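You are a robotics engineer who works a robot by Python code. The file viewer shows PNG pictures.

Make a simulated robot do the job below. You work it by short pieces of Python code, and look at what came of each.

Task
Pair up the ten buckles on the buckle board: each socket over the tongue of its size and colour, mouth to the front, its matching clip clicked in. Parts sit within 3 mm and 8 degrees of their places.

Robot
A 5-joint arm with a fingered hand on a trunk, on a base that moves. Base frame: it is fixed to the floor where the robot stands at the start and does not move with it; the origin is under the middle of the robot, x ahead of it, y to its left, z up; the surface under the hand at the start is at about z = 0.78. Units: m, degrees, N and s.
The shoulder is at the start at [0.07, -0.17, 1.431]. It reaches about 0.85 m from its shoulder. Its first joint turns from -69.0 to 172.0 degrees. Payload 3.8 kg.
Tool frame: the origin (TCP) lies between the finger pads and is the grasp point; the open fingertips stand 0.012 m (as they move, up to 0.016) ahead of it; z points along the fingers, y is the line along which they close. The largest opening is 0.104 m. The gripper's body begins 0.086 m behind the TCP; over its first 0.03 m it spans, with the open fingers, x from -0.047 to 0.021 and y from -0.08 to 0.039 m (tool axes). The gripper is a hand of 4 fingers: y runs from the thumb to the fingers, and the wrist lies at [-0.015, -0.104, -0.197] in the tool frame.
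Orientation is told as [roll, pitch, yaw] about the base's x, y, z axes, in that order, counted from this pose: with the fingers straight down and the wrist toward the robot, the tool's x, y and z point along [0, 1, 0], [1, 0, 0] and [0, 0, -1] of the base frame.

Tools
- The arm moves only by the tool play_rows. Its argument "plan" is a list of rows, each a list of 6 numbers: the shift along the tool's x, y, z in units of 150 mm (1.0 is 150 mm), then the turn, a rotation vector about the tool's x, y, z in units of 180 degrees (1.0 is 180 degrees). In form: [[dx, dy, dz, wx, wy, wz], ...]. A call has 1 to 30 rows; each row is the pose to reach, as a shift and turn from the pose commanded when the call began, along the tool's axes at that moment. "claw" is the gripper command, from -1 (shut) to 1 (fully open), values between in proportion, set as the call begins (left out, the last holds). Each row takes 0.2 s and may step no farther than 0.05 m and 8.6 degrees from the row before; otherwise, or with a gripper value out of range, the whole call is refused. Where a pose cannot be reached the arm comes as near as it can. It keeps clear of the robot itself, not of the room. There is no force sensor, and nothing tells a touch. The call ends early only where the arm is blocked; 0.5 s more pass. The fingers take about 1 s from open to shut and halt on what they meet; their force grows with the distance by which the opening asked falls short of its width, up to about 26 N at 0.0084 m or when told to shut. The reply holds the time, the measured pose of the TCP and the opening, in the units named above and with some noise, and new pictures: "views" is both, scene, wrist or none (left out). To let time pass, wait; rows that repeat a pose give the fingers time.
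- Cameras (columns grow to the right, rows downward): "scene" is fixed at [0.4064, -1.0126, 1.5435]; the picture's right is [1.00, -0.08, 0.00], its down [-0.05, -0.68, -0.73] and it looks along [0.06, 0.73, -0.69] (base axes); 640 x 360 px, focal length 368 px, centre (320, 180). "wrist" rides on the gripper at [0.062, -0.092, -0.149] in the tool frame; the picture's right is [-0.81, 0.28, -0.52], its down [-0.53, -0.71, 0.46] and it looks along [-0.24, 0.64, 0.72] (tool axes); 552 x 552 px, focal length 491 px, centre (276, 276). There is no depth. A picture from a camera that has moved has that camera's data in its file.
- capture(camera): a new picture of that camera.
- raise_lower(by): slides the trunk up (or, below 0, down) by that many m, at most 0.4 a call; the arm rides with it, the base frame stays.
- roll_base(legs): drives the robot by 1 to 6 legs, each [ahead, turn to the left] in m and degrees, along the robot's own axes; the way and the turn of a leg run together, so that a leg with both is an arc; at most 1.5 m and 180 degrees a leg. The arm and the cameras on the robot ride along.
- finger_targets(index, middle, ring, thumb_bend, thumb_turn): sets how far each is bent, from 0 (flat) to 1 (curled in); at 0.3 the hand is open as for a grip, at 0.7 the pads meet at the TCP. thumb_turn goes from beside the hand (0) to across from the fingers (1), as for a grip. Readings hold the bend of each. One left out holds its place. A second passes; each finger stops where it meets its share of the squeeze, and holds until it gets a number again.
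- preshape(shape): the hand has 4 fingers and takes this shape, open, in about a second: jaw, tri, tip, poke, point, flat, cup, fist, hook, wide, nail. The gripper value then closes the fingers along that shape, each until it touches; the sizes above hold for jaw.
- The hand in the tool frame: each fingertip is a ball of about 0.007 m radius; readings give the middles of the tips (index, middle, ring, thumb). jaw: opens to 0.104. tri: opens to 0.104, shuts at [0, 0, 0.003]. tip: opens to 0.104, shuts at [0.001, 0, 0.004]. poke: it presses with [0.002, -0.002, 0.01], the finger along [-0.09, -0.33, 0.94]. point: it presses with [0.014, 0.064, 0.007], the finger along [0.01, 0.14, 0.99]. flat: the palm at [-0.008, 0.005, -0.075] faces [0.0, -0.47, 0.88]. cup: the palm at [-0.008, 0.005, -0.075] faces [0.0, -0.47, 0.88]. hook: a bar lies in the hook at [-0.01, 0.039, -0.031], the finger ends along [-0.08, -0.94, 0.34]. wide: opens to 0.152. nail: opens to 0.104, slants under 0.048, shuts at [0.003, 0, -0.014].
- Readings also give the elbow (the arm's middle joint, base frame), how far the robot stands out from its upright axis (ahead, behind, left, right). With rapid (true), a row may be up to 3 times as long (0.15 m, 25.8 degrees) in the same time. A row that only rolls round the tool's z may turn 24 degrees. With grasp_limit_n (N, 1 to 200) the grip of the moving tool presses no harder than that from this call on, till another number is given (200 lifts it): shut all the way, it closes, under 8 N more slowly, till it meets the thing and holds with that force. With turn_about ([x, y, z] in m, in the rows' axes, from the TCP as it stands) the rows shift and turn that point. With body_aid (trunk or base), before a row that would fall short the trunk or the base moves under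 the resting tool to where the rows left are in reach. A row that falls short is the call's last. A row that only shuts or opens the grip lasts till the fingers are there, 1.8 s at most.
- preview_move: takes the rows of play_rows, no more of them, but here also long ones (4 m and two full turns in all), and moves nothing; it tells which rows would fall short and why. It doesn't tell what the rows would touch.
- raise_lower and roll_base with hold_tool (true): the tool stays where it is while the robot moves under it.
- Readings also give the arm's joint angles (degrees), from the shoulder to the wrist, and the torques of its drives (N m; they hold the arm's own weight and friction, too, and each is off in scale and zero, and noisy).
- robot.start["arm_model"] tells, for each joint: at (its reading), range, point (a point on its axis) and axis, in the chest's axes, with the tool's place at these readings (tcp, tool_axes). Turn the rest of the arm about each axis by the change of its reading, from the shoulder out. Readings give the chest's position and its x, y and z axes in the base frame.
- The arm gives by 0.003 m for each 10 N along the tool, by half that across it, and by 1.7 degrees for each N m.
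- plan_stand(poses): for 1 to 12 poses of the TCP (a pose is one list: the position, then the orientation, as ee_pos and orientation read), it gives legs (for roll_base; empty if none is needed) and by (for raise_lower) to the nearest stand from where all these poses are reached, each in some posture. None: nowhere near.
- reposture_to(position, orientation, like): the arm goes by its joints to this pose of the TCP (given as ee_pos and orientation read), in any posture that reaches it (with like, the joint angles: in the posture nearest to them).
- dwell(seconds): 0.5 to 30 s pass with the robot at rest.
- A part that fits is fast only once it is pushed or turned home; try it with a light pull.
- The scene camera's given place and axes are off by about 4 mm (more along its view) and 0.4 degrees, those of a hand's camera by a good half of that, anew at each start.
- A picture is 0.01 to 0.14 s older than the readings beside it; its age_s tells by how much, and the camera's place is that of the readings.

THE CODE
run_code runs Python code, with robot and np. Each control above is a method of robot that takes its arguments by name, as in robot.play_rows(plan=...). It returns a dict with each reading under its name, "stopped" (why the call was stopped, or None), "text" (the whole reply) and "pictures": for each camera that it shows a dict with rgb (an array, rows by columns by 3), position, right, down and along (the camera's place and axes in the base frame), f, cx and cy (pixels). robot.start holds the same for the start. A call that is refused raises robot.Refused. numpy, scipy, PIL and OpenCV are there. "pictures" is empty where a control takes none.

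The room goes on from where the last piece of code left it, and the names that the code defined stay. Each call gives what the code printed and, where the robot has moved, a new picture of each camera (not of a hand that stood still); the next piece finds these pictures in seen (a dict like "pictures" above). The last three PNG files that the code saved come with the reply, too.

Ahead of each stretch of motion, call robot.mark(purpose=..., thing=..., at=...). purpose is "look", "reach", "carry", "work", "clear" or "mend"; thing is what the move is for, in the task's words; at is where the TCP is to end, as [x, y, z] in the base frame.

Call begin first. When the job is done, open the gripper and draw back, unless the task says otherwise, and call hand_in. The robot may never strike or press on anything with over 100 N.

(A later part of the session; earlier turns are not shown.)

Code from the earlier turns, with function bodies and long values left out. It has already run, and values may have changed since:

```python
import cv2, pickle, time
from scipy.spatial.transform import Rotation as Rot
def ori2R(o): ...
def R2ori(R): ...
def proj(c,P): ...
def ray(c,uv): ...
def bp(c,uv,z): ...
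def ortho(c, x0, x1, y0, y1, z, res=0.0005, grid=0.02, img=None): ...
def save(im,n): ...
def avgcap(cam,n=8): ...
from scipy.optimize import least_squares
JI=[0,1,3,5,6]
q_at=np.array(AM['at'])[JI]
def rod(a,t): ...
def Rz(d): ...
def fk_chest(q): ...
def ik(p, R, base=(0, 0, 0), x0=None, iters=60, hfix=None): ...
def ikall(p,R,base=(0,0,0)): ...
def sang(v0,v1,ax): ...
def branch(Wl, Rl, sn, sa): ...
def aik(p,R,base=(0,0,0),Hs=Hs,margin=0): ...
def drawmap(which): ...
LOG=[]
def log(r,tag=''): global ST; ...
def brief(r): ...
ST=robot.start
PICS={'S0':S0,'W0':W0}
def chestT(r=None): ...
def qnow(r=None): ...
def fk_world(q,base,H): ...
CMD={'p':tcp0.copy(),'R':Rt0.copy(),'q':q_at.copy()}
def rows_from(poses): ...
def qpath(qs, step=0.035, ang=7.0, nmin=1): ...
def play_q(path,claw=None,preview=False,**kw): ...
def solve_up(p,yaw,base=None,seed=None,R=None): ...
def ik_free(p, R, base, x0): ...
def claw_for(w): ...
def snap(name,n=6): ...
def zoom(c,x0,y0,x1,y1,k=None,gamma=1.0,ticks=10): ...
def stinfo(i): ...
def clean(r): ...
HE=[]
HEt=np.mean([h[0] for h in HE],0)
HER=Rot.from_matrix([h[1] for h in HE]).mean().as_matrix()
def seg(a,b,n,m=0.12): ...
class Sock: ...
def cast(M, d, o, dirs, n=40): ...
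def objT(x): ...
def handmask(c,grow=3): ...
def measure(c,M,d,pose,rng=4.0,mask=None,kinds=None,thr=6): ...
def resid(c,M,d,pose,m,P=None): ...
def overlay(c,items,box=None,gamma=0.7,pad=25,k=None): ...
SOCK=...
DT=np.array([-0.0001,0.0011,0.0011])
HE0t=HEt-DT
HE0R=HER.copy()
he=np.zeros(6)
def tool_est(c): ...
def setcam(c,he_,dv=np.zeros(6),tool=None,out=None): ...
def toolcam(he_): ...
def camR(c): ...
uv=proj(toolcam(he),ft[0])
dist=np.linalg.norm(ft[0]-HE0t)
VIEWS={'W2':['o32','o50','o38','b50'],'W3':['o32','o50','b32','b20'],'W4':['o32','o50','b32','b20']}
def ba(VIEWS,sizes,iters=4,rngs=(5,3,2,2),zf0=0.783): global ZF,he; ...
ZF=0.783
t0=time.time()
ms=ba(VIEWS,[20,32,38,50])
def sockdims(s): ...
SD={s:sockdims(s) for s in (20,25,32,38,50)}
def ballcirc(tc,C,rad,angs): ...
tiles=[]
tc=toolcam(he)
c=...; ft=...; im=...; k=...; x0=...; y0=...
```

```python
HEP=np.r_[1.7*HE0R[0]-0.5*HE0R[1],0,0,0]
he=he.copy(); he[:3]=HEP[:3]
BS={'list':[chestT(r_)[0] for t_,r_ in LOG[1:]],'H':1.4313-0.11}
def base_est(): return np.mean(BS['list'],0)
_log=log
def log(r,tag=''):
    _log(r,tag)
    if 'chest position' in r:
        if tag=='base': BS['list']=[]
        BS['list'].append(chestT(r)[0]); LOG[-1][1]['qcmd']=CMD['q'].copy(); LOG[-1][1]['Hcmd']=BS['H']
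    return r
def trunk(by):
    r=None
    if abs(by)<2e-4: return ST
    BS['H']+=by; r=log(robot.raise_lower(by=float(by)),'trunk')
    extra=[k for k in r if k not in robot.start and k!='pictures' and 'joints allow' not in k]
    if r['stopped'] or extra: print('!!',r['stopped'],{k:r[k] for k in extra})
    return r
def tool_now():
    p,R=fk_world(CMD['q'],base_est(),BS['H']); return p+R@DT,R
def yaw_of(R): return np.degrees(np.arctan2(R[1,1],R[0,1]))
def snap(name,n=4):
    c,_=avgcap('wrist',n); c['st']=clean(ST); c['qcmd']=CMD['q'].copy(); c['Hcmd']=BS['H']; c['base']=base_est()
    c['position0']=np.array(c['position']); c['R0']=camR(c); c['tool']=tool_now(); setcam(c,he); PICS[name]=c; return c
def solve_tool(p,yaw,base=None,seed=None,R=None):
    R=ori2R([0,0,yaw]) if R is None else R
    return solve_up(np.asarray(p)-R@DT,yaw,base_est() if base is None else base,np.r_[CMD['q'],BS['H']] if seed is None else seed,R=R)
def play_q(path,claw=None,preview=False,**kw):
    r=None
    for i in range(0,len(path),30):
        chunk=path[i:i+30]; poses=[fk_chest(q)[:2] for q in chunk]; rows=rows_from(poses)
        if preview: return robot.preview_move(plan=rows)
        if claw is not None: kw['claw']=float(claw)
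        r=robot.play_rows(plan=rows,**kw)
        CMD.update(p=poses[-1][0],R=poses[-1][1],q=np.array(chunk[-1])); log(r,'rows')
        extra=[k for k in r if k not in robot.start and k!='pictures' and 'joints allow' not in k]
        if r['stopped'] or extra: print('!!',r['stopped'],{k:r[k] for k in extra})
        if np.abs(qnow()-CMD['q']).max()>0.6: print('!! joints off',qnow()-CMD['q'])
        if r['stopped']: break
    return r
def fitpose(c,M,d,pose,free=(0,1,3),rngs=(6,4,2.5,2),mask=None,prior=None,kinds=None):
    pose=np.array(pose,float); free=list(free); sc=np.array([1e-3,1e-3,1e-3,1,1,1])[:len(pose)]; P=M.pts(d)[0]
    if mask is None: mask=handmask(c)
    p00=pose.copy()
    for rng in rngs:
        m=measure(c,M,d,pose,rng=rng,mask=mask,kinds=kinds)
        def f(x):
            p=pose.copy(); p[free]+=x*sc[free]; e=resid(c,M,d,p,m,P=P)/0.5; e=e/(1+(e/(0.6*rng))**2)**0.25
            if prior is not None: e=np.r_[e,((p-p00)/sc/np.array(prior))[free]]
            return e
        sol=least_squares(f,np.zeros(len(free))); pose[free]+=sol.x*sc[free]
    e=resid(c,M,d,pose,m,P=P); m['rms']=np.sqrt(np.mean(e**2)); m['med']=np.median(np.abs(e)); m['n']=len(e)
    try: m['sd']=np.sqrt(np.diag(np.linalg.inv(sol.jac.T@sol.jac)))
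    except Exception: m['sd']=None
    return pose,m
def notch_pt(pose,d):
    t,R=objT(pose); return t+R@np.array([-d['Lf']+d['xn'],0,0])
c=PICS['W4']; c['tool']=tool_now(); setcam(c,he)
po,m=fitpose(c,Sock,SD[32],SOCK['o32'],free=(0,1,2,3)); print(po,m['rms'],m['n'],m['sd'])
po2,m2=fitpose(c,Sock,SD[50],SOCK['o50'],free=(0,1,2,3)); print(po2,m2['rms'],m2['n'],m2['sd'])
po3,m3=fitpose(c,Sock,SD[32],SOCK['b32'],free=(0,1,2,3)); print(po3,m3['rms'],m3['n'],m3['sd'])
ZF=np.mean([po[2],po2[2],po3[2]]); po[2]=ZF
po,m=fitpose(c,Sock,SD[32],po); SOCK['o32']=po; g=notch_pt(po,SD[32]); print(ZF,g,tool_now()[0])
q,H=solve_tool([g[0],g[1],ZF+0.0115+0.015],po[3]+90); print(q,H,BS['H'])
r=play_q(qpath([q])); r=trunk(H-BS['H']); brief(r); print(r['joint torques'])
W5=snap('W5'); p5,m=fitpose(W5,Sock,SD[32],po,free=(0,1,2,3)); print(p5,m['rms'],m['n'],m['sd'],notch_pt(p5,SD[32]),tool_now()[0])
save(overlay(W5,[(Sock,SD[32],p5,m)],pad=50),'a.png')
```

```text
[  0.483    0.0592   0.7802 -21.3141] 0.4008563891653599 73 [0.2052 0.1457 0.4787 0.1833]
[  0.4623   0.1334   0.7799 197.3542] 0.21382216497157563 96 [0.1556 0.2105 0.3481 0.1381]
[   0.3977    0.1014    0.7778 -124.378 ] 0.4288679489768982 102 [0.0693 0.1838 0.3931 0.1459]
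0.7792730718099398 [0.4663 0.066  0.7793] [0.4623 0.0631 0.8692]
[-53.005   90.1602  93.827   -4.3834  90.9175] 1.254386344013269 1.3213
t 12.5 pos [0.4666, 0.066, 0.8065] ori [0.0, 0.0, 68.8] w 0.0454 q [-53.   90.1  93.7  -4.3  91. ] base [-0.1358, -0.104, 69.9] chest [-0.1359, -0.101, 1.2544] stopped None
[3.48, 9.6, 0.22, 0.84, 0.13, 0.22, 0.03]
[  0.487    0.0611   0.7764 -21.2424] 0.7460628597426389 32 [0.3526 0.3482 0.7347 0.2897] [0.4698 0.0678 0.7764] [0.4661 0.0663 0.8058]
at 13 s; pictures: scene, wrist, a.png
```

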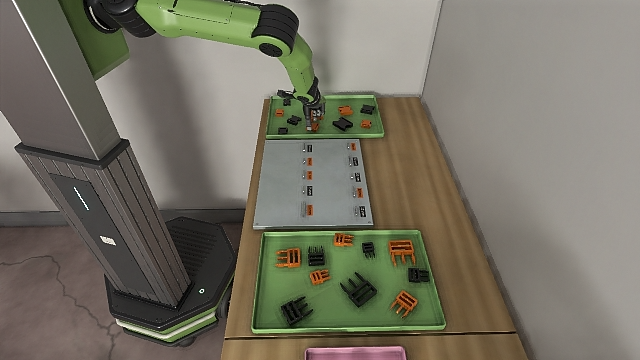

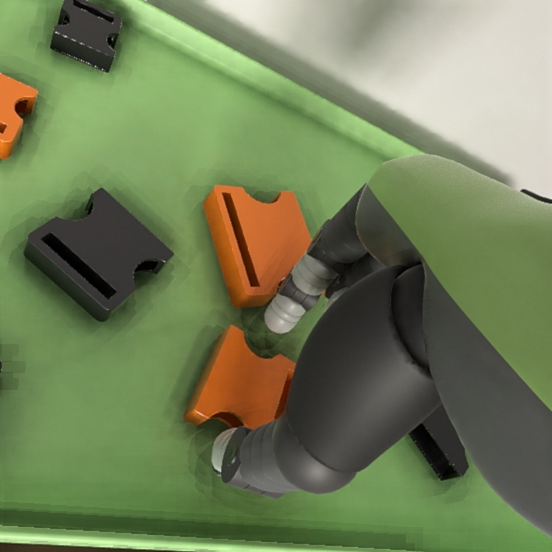

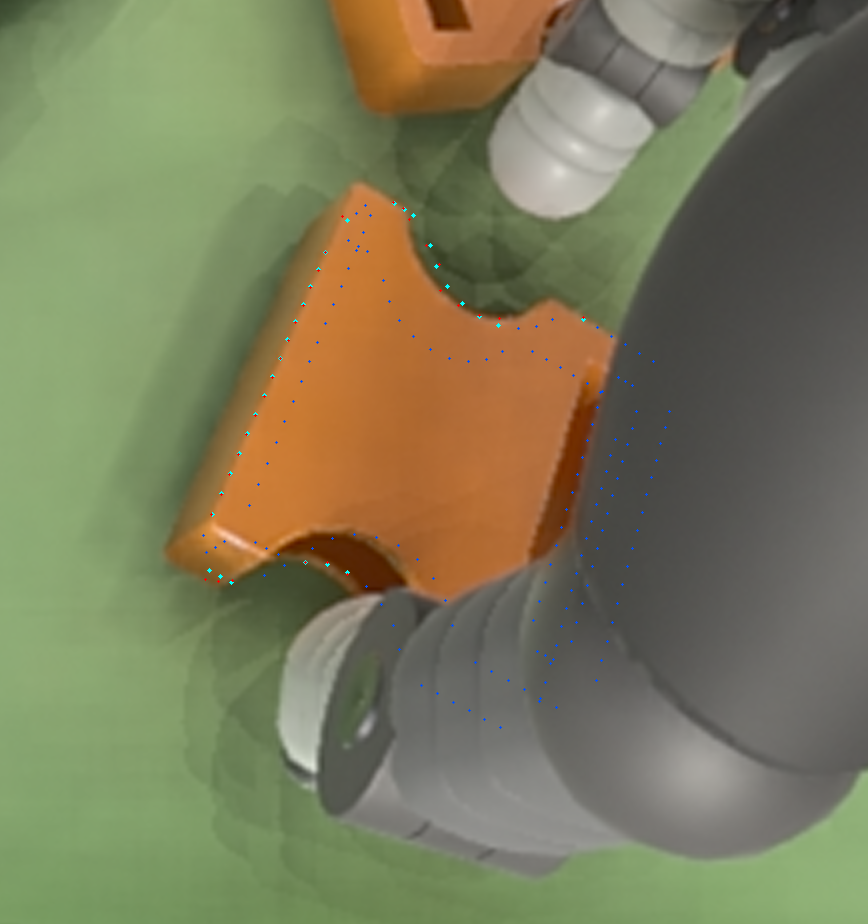

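```python
t1=zoom(W5,40,0,135,80,k=7,gamma=0.5,ticks=0)[0]; t2=zoom(PICS['W2'],195,280,290,360,k=7,gamma=0.8,ticks=0)[0]
t3=zoom(PICS['W4'],20,75,115,155,k=7,gamma=0.5,ticks=0)[0]; t4=zoom(W5,175,350,270,430,k=7,gamma=0.8,ticks=0)[0]
save(np.vstack([np.hstack([t1,t2]),np.hstack([t3,t4])]),'a.png')
save(overlay(W5,[(Sock,SD[32],SOCK['o32'],None),(Sock,SD[32],po3,None),(Sock,SD[50],po2,None)],k=4),'b.png')
```

```text
at 13 s; pictures: a.png, b.png
```

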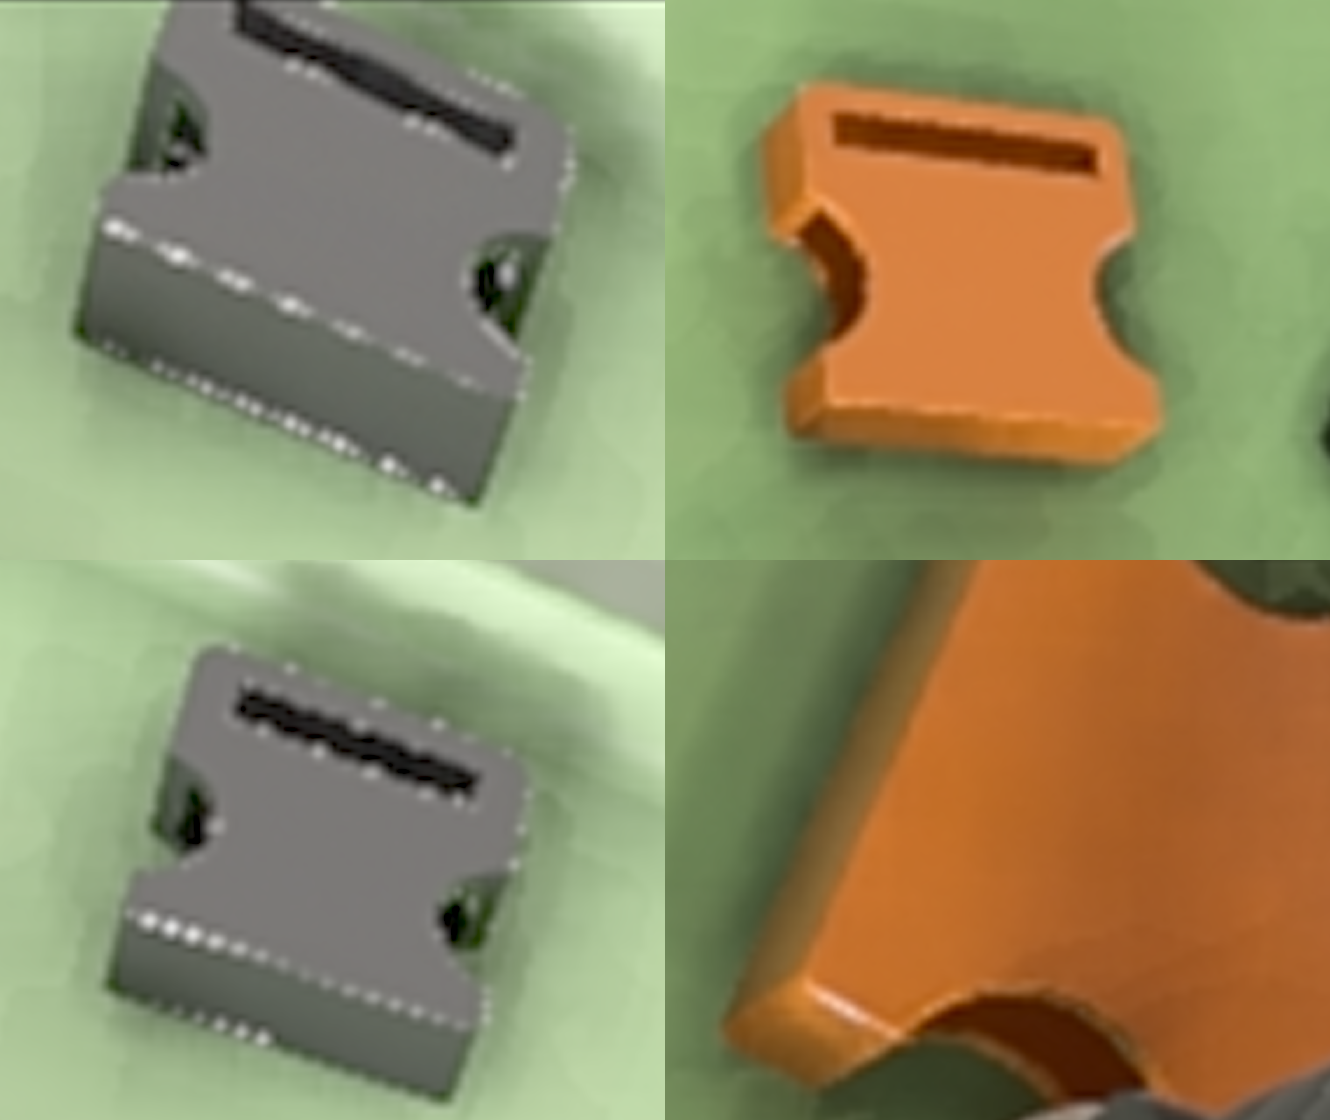

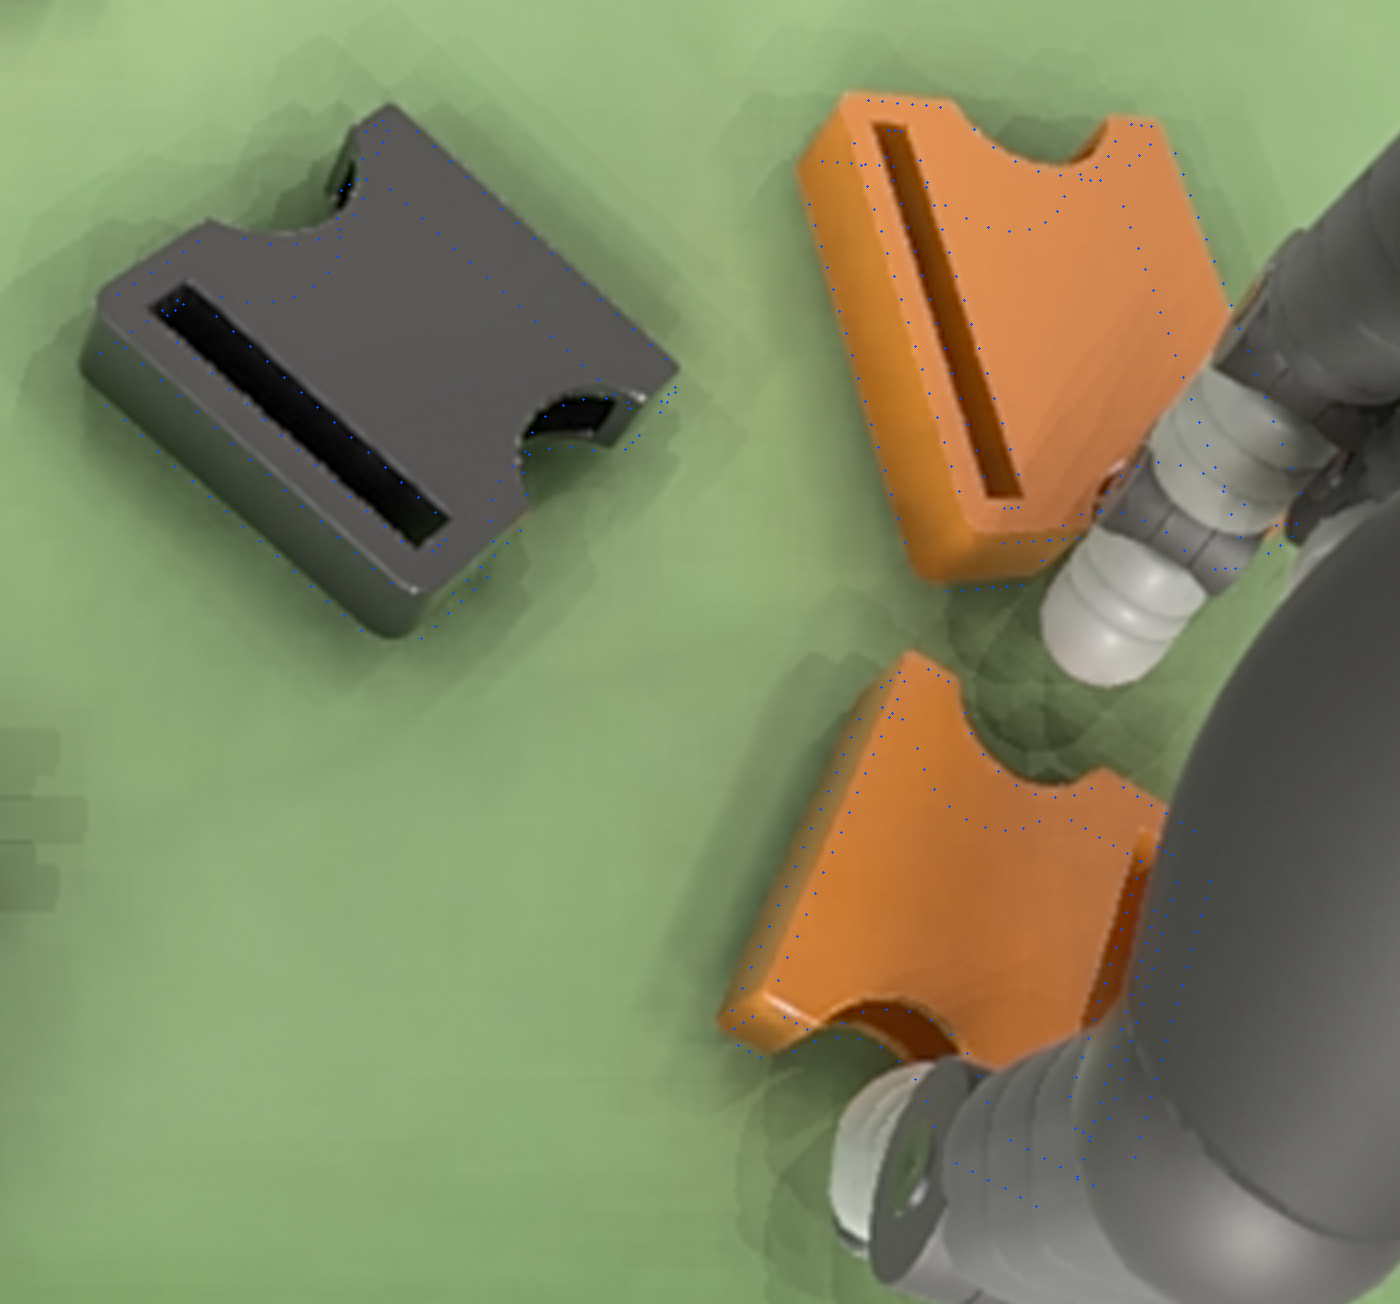

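```python
def measure(c,M,d,pose,rng=4.0,mask=None,kinds=None,thr=6,crease=True):
    t,R=objT(pose) if not isinstance(pose,tuple) else pose
    P,T,K=M.pts(d); Pw=P@R.T+t; uv=proj(c,Pw); tn=proj(c,Pw+1e-4*T@R.T)-uv; tl=np.linalg.norm(tn,axis=1); tn/=tl[:,None]+1e-12; nr=np.stack([-tn[:,1],tn[:,0]],1)
    ok=(uv>5).all(1)&(uv[:,0]<c['rgb'].shape[1]-5)&(uv[:,1]<c['rgb'].shape[0]-5)&(tl>0.02)
    if mask is not None: ok&=mask[np.clip(uv[:,1].astype(int),0,551),np.clip(uv[:,0].astype(int),0,551)]==0
    w=np.ones(len(P))
    if M.inside is not None:
        o=R.T@(c['position']-t); zz=[cast(M,d,o,ray(c,uv+s_*nr)@R) for s_ in (-0.6,0.6,-2.2,2.2)]
        miss=[np.isnan(z) for z in zz]
        sil=(miss[0]!=miss[1])&(miss[0]==miss[2])&(miss[1]==miss[3])
        top=[z>d['H']-3e-5 for z in zz]; te=(top[0]!=top[1])&(top[0]==top[2])&(top[1]==top[3])
        istop=np.abs(P[:,2]-d['H'])<1e-6
        cre=te&istop&~sil&~miss[2]&~miss[3]
        ok&=np.where(K==1,(top[0]!=top[1])|sil,np.where(K==5,True,sil|(cre&crease&(K==0))))
        w[(K!=1)&~sil]=0.4
        # bottom outline of a face seen at a grazing angle is vague
        v=o-P; v/=np.linalg.norm(v,axis=1)[:,None]; fn=np.cross(T,[0,0,1.]); cs=np.abs((fn*v).sum(1))
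        low=~istop&(np.abs(T[:,2])<0.5)&(K!=5); w[low]*=np.clip((cs[low]-0.15)/0.35,0.15,1)
    if kinds is not None: ok&=np.isin(K,kinds)
    ss=np.arange(-rng-1,rng+1.01,0.25)
    if 'g' not in c: c['g']=(255*(np.clip(c['rgb'],0,255)/255.)**0.8).astype(np.float32)
    prof=0
    for k in (-1,0,1):
        q=(uv[:,None,:]+ss[None,:,None]*nr[:,None,:]+k*tn[:,None,:]-0.5).astype(np.float32)
        prof=prof+cv2.remap(c['g'],q[...,0],q[...,1],cv2.INTER_CUBIC)/3
    g=np.linalg.norm(prof[:,4:]-prof[:,:-4],axis=-1); sg=ss[2:-2]
    pk=np.zeros_like(g,bool); pk[:,1:-1]=(g[:,1:-1]>=g[:,:-2])&(g[:,1:-1]>g[:,2:])
    i=np.argmax(np.where(pk,g,0)*np.exp(-0.5*(sg/(0.7*rng))**2),1); i=np.clip(i,1,len(sg)-2); a=np.arange(len(i))
    gm,g0,gp=g[a,i-1],g[a,i],g[a,i+1]; off=sg[i]+0.25*np.clip(0.5*(gm-gp)/(gm-2*g0+gp-1e-9),-1,1)
    ok&=(g0>thr)&pk[a,i]
    idx=np.where(ok)[0]
    return dict(idx=idx,uv=(uv+off[:,None]*nr)[idx],nr=nr[idx],w=np.clip(g0[idx]/20,0.3,1)*w[idx])
def handmask(c,grow=3):
    m=np.zeros((552,552),np.uint8)
    cv2.fillPoly(m,[np.array([(552,195),(520,188),(470,166),(430,152),(395,157),(368,176),(355,200),(352,255),(325,290),(300,330),(287,375),(283,415),(272,440),(275,480),(310,498),(350,490),(375,460),(440,410),(470,460),(510,510),(552,545)])],1)
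    ft=np.array(c['st']['fingertips']); cc=toolcam(he)
    th=proj(cc,ft[3]); ix=proj(cc,ft[0])
    cv2.circle(m,tuple(np.int32(th+[-2,0])),24,1,-1)
    cv2.line(m,tuple(np.int32(th+[22,5])),(310,450),1,66)
    cv2.line(m,tuple(np.int32(ix+[-3,2])),tuple(np.int32(ix+[30,-45])),1,36); cv2.line(m,tuple(np.int32(ix+[25,-38])),(360,215),1,50)
    return cv2.dilate(m,np.ones((2*grow+1,2*grow+1),np.uint8))
SL0=np.array([[sockdims(35)[k]*1e3,(sockdims(36)[k]-sockdims(35)[k])*1e3] for k in Sock.keys]); SL=SL0.copy()
def sd_from(SL): return {s:dict(zip(Sock.keys,(SL[:,0]+SL[:,1]*(s-35))*1e-3)) for s in (20,25,32,38,50)}
def ba(VIEWS,rngs=(4,3,2),zf0=0.78):
    global he,ZF,SL
    names=sorted({n for v in VIEWS.values() for n in v}); vs=list(VIEWS)
    x=np.r_[he,(ZF-zf0)*1e3,np.zeros(6*len(vs)),np.concatenate([[SOCK[n][0]*1e3,SOCK[n][1]*1e3,SOCK[n][3]] for n in names]),SL.ravel()]
    def un(x):
        i=7; dv={v:x[i+6*j:i+6*j+6] for j,v in enumerate(vs)}; i+=6*len(vs); z=zf0+x[6]*1e-3
        po={n:[x[i+3*j]*1e-3,x[i+3*j+1]*1e-3,z,x[i+3*j+2]] for j,n in enumerate(names)}; i+=3*len(names)
        return x[:6],z,dv,po,sd_from(x[i:].reshape(-1,2))
    for rng in rngs:
        h,z,dv,po,dd=un(x); ms={}
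        for v in vs:
            c=setcam(PICS[v],h,dv[v]); mk=handmask(c)
            for n in VIEWS[v]: ms[v,n]=measure(c,Sock,dd[int(n[1:])],po[n],rng=rng,mask=mk)
        def f(x):
            h,z,dv,po,dd=un(x); R_=[]; PP={s:Sock.pts(dd[s])[0] for s in (20,32,38,50)}
            for v in vs:
                c=setcam(PICS[v],h,dv[v],out={})
                for n in VIEWS[v]:
                    e=resid(c,Sock,None,po[n],ms[v,n],P=PP[int(n[1:])])/0.7; R_.append(e/(1+(e/1.2)**2)**0.25)
                R_.append(dv[v]/[.25,.25,.25,.04,.04,.04])
            R_.append(np.r_[HE0R@(h[:3]-HEP[:3])/[0.8,0.8,2],h[3:]/.25])
            R_.append(((x[-18:].reshape(-1,2)-SL0)/[0.7,0.03]).ravel())
            return np.concatenate(R_)
        sol=least_squares(f,x,method='lm',max_nfev=1000); x=sol.x
    h,z,dv,po,dd=un(x); he=h.copy(); ZF=z; SOCK.update(po); SD.update(dd); SL=x[-18:].reshape(-1,2).copy()
    for v in vs: PICS[v]['dv']=dv[v]; setcam(PICS[v],he,dv[v])
    sd=np.sqrt(np.diag(np.linalg.inv(sol.jac.T@sol.jac)))
    print('he',he,sd[:6],'z',z,sd[6],'rms',np.sqrt(np.mean(sol.fun**2))); print(dict(zip(Sock.keys,np.round(SL,3).tolist())))
    for v in vs: print(v,dv[v])
    return ms
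for n,Hc in (('W2',1.4313),('W3',1.4313),('W4',1.3213),('W5',BS['H'])):
    c=PICS[n]; p,R=fk_world(c['qcmd'],base_est(),Hc); c['tool']=(p+R@DT,R)
for n in ('W2','W3','W4','W5'): setcam(PICS[n],he)
for k,v in (('o50','W4'),('b32','W4'),('b20','W4'),('o38','W2'),('b50','W2')):
    p=np.array(SOCK[k]); p[2]=ZF; SOCK[k],_=fitpose(PICS[v],Sock,SD[int(k[1:])],p)
VIEWS={'W2':['o32','o50','o38','b50'],'W3':['o32','o50','b32','b20'],'W4':['o32','o50','b32','b20'],'W5':['o32','o50','b32','b20']}
ms=ba(VIEWS)
print(notch_pt(SOCK['o32'],SD[32]),SOCK['o32'],W5['toolfit'][0],yaw_of(W5['toolfit'][1]))
save(overlay(W5,[(Sock,SD[int(n[1:])],SOCK[n],ms['W5',n]) for n in VIEWS['W5'][:3]],k=4),'a.png')
```

```text
he [-1.1225  0.7885 -1.1273 -0.0444 -0.0257 -0.2389] [0.9126 1.4155 1.5442 0.1304 0.1116 0.1565] z 0.7793848920704706 1.639109786836468 rms 0.3589987554167547
{'W': [42.883, 1.016], 'Lf': [35.092, 0.504], 'Lr': [6.111, 0.003], 'H': [11.245, 0.097], 'sw': [4.539, 0.011], 'sl': [34.766, 1.002], 'xn': [16.166, 0.268], 'nl': [9.525, 0.176], 'nd': [6.84, 0.13]}
W2 [ 0.0285  0.1953  0.0704  0.0154 -0.0053  0.0125]
W3 [ 0.2185 -0.0857 -0.0829 -0.0171 -0.0143  0.0028]
W4 [-0.3489  0.2565  0.1005 -0.0046  0.0145  0.0199]
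W5 [ 0.102  -0.3661 -0.088   0.0105  0.0083 -0.0392]
[0.4653 0.0666 0.7794] [np.float64(0.48228503580229237), np.float64(0.0599506528832112), np.float64(0.7793848920704706), np.float64(-21.47057437604034)] [0.4662 0.0659 0.8057] 68.81154686175816
at 13 s; pictures: a.png
```

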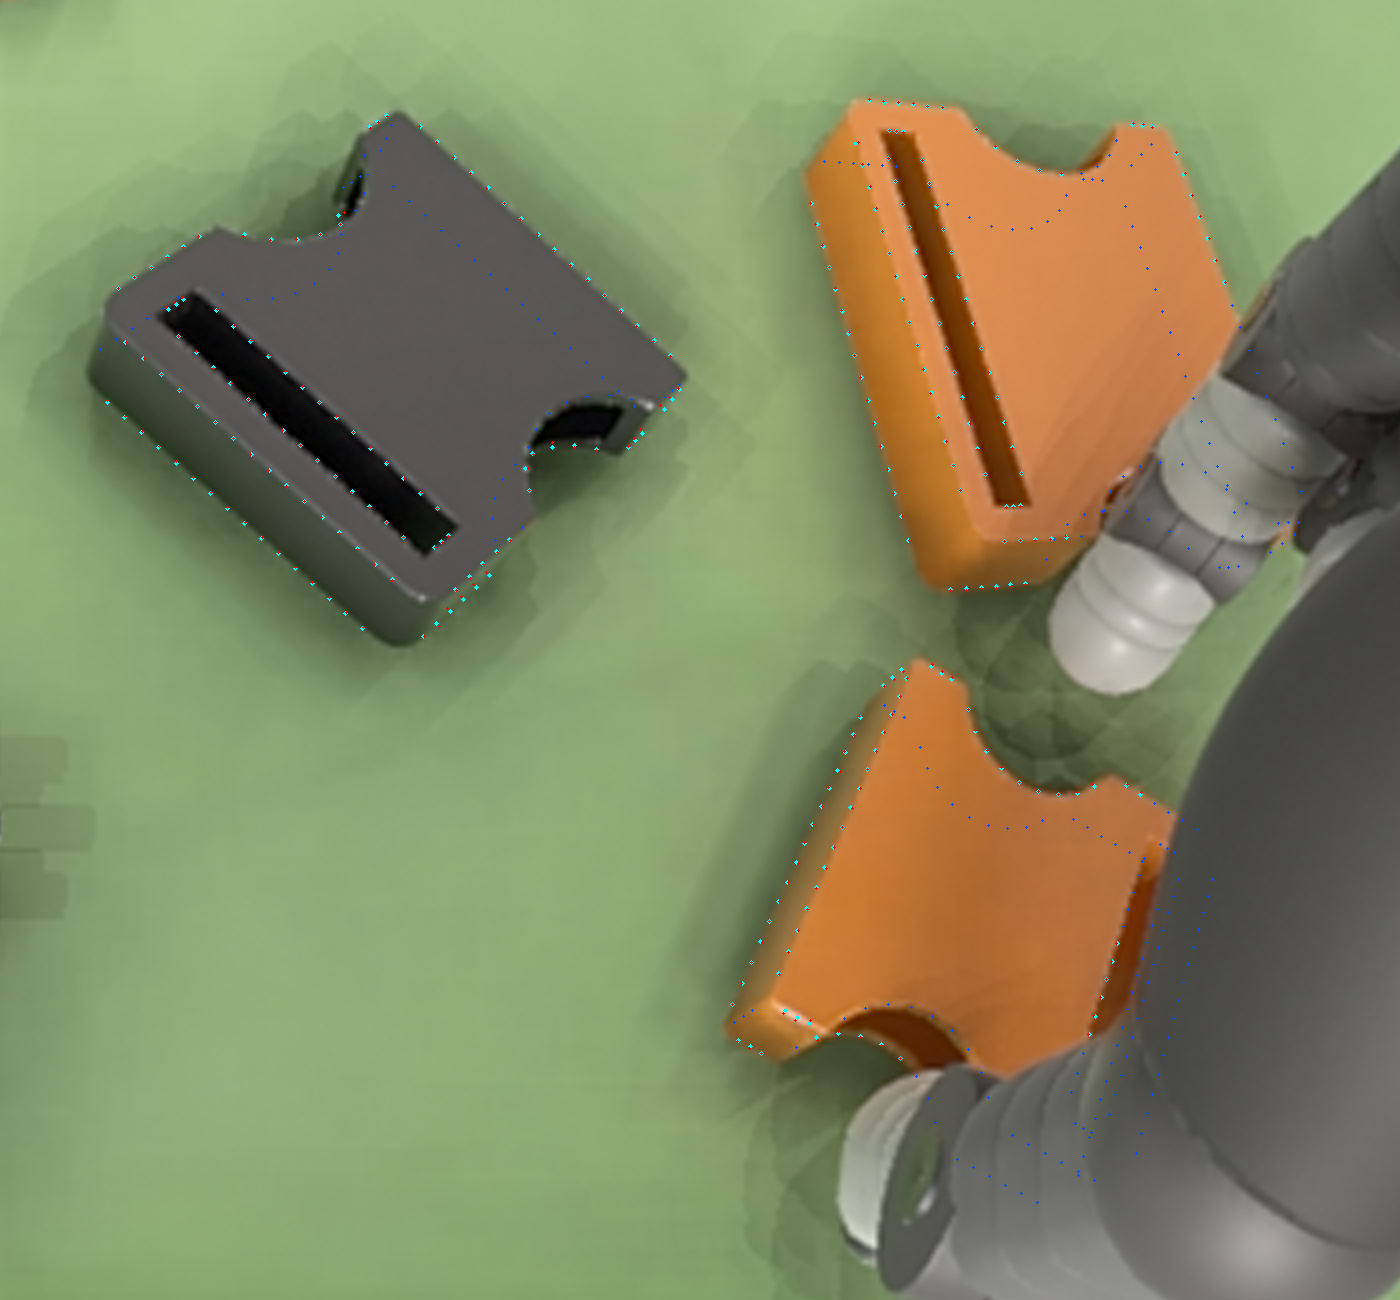

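```python
def st2(r=None):
    r=r or ST
    print('z cmd %.4f'%tool_now()[0][2],'ee',r['ee_pos'],r['orientation'],'w',r['gripper_width'],'tips',r['fingertips'][0],r['fingertips'][3],'tq',np.array(r['joint torques'])[JI],'dq',np.round(qnow(r)-CMD['q'],2))
st2()
ft0=np.array(ST['fingertips'])
for dz in (-0.013,-0.002,-0.0015):
    r=trunk(dz); st2()
    if np.abs(np.array(r['fingertips'])-ft0)[[0,3]].max()>0.00025: print('touch'); break
```

```text
z cmd 0.8058 ee [0.4666, 0.066, 0.8065] [0.0, 0.0, 68.8] w 0.0454 tips [-0.0001, 0.03, 0.0038] [-0.0001, -0.031, 0.0027] tq [3.48 9.6  0.84 0.22 0.03] dq [ 0.   -0.06 -0.13  0.08  0.08]
z cmd 0.7928 ee [0.4666, 0.0674, 0.7965] [0.0, -0.1, 68.7] w 0.0461 tips [0.0005, 0.0283, 0.0041] [-0.0005, -0.0329, 0.003] tq [ 0.26  8.26  1.18  0.19 -0.02] dq [ 0.    0.54 -0.23  0.18  0.68]
touch
at 13 s; pictures: scene, wrist
```

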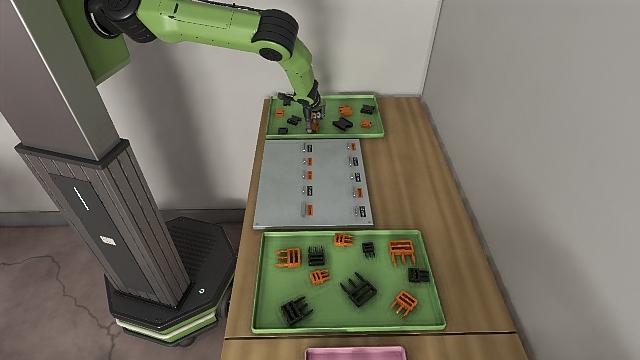

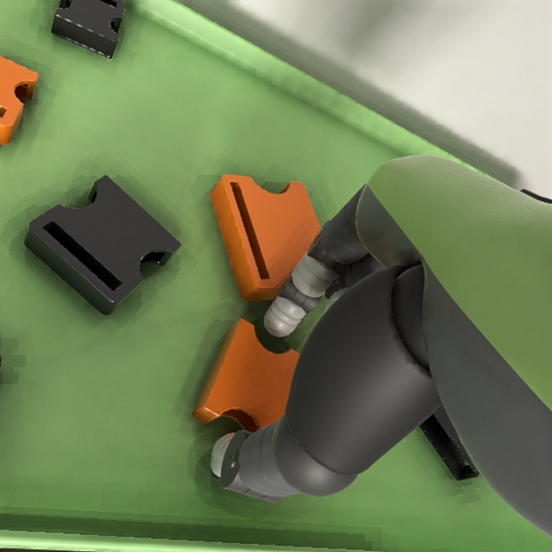

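```python
r=trunk(0.0037); st2()
W6=snap('W6')
def fitcam(c,items,rngs=(5,3,2),sig=(1,1,1,.06,.06,.06),mask=None,dv0=None):
    dv=np.zeros(6) if dv0 is None else dv0; mk=handmask(c) if mask is None else mask
    for rng in rngs:
        setcam(c,he,dv); ms=[measure(c,M,d,po,rng=rng,mask=mk) for M,d,po in items]; PP=[M.pts(d)[0] for M,d,po in items]
        def f(x):
            cc=setcam(c,he,x,out={}); e=np.concatenate([resid(cc,M,d,po,m,P=P) for (M,d,po),m,P in zip(items,ms,PP)])/0.6
            return np.r_[e/(1+(e/(0.5*rng))**2)**0.25,x/np.array(sig)]
        sol=least_squares(f,dv); dv=sol.x
    setcam(c,he,dv); c['dv']=dv; e=np.concatenate([resid(c,M,d,po,m) for (M,d,po),m in zip(items,ms)])
    c['fitinfo']=dict(n=len(e),rms=float(np.sqrt(np.mean(e**2))),sd=np.sqrt(np.diag(np.linalg.inv(sol.jac.T@sol.jac))))
    return dv,ms
items=[(Sock,SD[int(n[1:])],SOCK[n]) for n in ('o50','b32','b20')]
dv,ms=fitcam(W6,items); print(dv,W6['fitinfo'])
p6,m=fitpose(W6,Sock,SD[32],SOCK['o32'],rngs=(3,2)); print(p6,SOCK['o32'],m['rms'])
im,(x0,y0,k)=zoom(W6,185,285,315,490,k=6)
save(im,'a.png')
pt,Rt=W6['toolfit']
for nm,uv in (('index',(280.5,317.5)),('thumb',(233,452))):
    print(nm,[Rt.T@(bp(W6,np.array(uv),ZF+h)-pt)*1000 for h in (0.007,0.009)])
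print('notch in tool',Rt.T@(notch_pt(p6,SD[32])-pt)*1000)
```

```text
z cmd 0.7965 ee [0.4661, 0.066, 0.7967] [0.1, -0.1, 68.8] w 0.047 tips [0.0001, 0.0319, 0.0036] [-0.0003, -0.0291, 0.0033] tq [ 3.09 10.62  0.79  0.12  0.04] dq [ 0.    0.04 -0.13  0.08  0.08]
[ 0.652   0.2765 -0.2396 -0.0016  0.0111 -0.0679] {'n': 274, 'rms': 0.3112496935414615, 'sd': array([0.0641, 0.1007, 0.1433, 0.0446, 0.0462, 0.03  ])}
[  0.4833   0.0613   0.7794 -21.9004] [np.float64(0.48228503580229237), np.float64(0.0599506528832112), np.float64(0.7793848920704706), np.float64(-21.47057437604034)] 0.2655016835632195
index [array([-1.1803, 32.7599,  9.8452]), array([-0.4007, 31.2105,  7.8455])]
thumb [array([ -0.8779, -28.4039,   9.8511]), array([ -0.1021, -29.1871,   7.8513])]
notch in tool [ 0.7225  1.4283 16.8486]
at 14 s; pictures: scene, wrist, a.png
```

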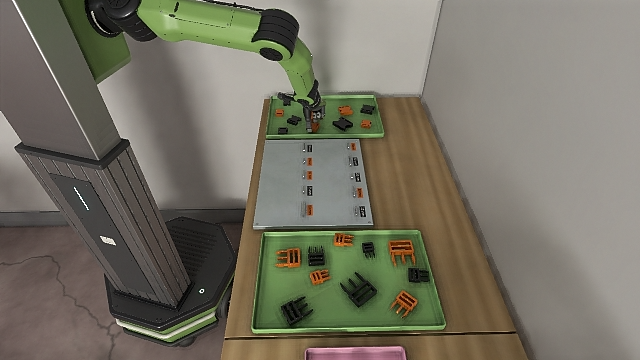

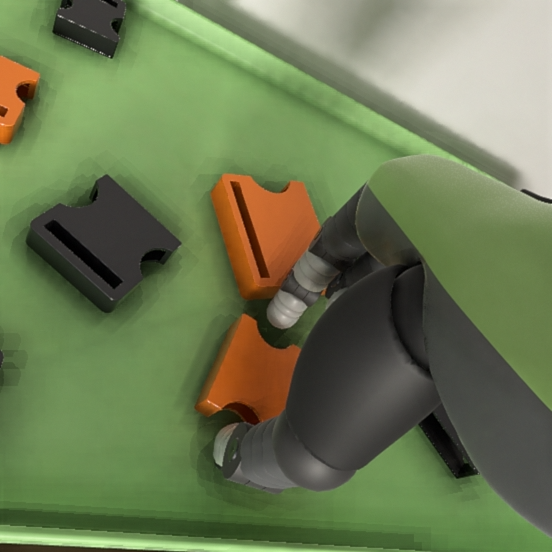

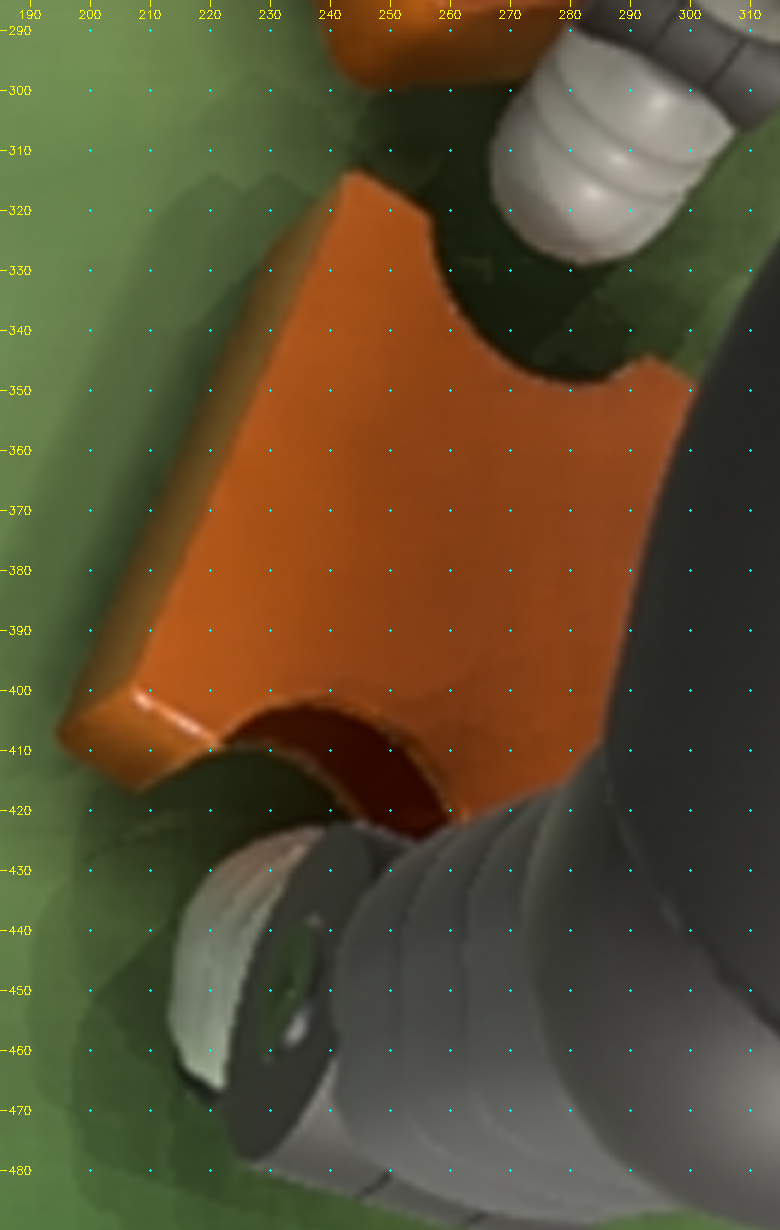

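```python
def grip(claw,n=None,rows=1):
    kw={} if n is None else dict(grasp_limit_n=n)
    return play_q([CMD['q']]*rows,claw=claw,**kw)
robot.mark(purpose='reach',thing='orange 32 mm socket',at=[0.466,0.066,0.797])
r=grip(-1,10); st2(); print(r['bend'])
W7=snap('W7')
dv,ms=fitcam(W7,items); print(dv,W7['fitinfo'])
p7,m=fitpose(W7,Sock,SD[32],p6,rngs=(8,5,3,2)); print(p7,p6,m['rms'])
save(overlay(W7,[(Sock,SD[32],p7,m)],pad=50),'a.png')
```

```text
z cmd 0.7965 ee [0.4662, 0.0657, 0.7967] [0.1, 0.0, 68.8] w 0.0354 tips [0.0011, 0.0248, 0.0038] [0.0003, -0.025, 0.0024] tq [ 3.54 10.07  0.73  0.18  0.04] dq [ 0.    0.04 -0.13  0.08  0.18]
[0.56, 0.97, 0.98, 0.57, 1.0]
[ 0.6237 -0.0892 -0.2314  0.0056  0.029  -0.0646] {'n': 275, 'rms': 0.26173621165424704, 'sd': array([0.0644, 0.0999, 0.1436, 0.0446, 0.0462, 0.0307])}
[  0.4838   0.0628   0.7794 -21.3299] [  0.4833   0.0613   0.7794 -21.9004] 0.2616946864378469
at 16 s; pictures: scene, wrist, a.png
```

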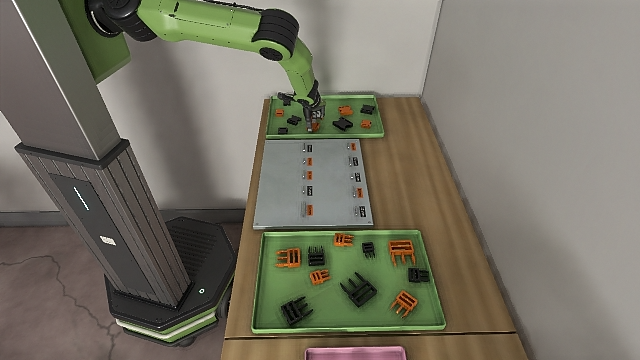

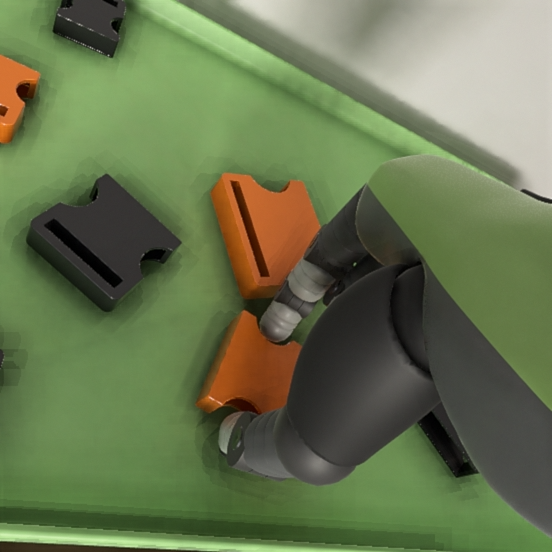

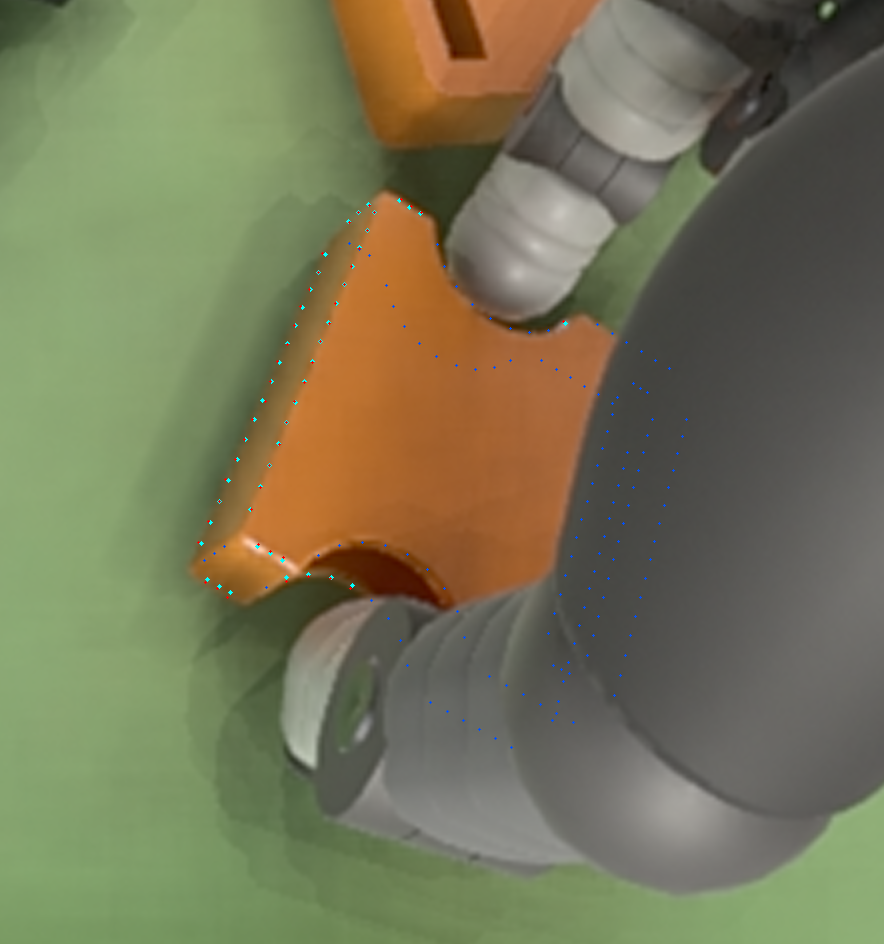

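```python
he=he.copy(); he[:3]+=[1.2,-3.1,-6.4]; HEP=he.copy(); ZF=0.7858
Rt=W7['toolfit'][1]; sh=Rt@np.array([1.2,-3.1,-6.4])*1e-3
for k in SOCK: SOCK[k]=np.array(SOCK[k],float); SOCK[k][:3]+=sh
# in-hand fits are done in a frame that rides with the tool: G axes = tool (-x, y, -z)
GT=np.diag([-1.,1,-1])
def gcam(c):
    t=toolcam(he); o=dict(c); o.update(position=GT@t['position'],right=GT@t['right'],down=GT@t['down'],along=GT@t['along']); return o
def world2g(pose,tool):
    t,R=objT(pose); p,Rt=tool; Rg=Rt@GT; Rr=Rg.T@R
    return np.r_[Rg.T@(t-p),np.degrees(np.arctan2(Rr[1,0],Rr[0,0])),0,0]
def g2world(pg,tool):
    t,R=objT(pg); p,Rt=tool; Rg=Rt@GT; return p+Rg@t,Rg@R
p7w=p7.copy(); p7w[:3]+=sh; G=world2g(p7w,W7['toolfit']); print('in hand',G)
def path_info(path,base=None,H=None):
    base=base_est() if base is None else base; H=BS['H'] if H is None else H
    P=[fk_world(q,base,H) for q in path]
    return np.array([p for p,R in P]),np.array([np.degrees(np.arccos(-R[2,2])) for p,R in P])
q,H=solve_tool([0.4045,-0.187,0.93],87); print(q,H,BS['H'])
path=qpath([q]); P,tl=path_info(path,H=H); print(P,tl)
robot.mark(purpose='carry',thing='orange 32 mm socket',at=[0.4045,-0.187,0.805])
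r=trunk(H-BS['H']); st2()
W8=snap('W8'); G8,m=fitpose(gcam(W8),Sock,SD[32],G,free=(0,1,3),rngs=(4,3,2)); print(G8,m['rms'],m['n'])
save(overlay(gcam(W8),[(Sock,SD[32],G8,m)],pad=40),'a.png')
if abs(ST['gripper_width']-0.035)<0.004:
    r=play_q(path); st2(); W9=snap('W9')
    save(ortho(W9,0.3,0.65,-0.3,0.05,0.795,res=0.0003,grid=0.02),'b.png')
```

```text
in hand [ 0.016   0.0001 -0.0104 -0.1152  0.      0.    ]
[-60.0806  60.7543  68.1764  33.6132  46.3418] 1.487426592730846 1.2450863440132691
code23:18: RuntimeWarning: invalid value encountered in arccos
  return np.array([p for p,R in P]),np.array([np.degrees(np.arccos(-R[2,2])) for p,R in P])
[[ 0.466   0.0516  1.0316]
 [ 0.4656  0.024   1.0157]
 [ 0.4633 -0.004   1.0008]
 [ 0.4592 -0.0324  0.9869]
 [ 0.4532 -0.0609  0.9741]
 [ 0.4454 -0.0895  0.9624]
 [ 0.4358 -0.118   0.9519]
 [ 0.4244 -0.1463  0.9426]
 [ 0.4115 -0.1743  0.9346]
 [ 0.4043 -0.1881  0.9311]] [0.4225 1.0943 1.5459 1.7915 1.844  1.7156 1.4177 0.9611 0.3555    nan]
z cmd 1.0388 ee [0.4658, 0.0648, 1.0372] [0.1, 0.0, 68.8] w 0.0343 tips [0.0, 0.0249, 0.0049] [0.0003, -0.025, 0.0024] tq [ 3.13 10.41  1.42  0.15  0.07] dq [ 0.   -0.06 -0.03  0.08 -0.02]
[ 0.0162 -0.0004 -0.0104 -0.866   0.      0.    ] 0.24408931834206077 48
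z cmd 0.9300 ee [0.4049, -0.1878, 0.9296] [0.2, 0.2, 86.8] w 0.0343 tips [0.0, 0.0249, 0.0049] [0.0003, -0.025, 0.0024] tq [-5.74  8.64  0.74  0.47  0.05] dq [-0.12  0.25  0.12 -0.21  0.46]
at 21 s; pictures: scene, wrist, a.png, b.png
```

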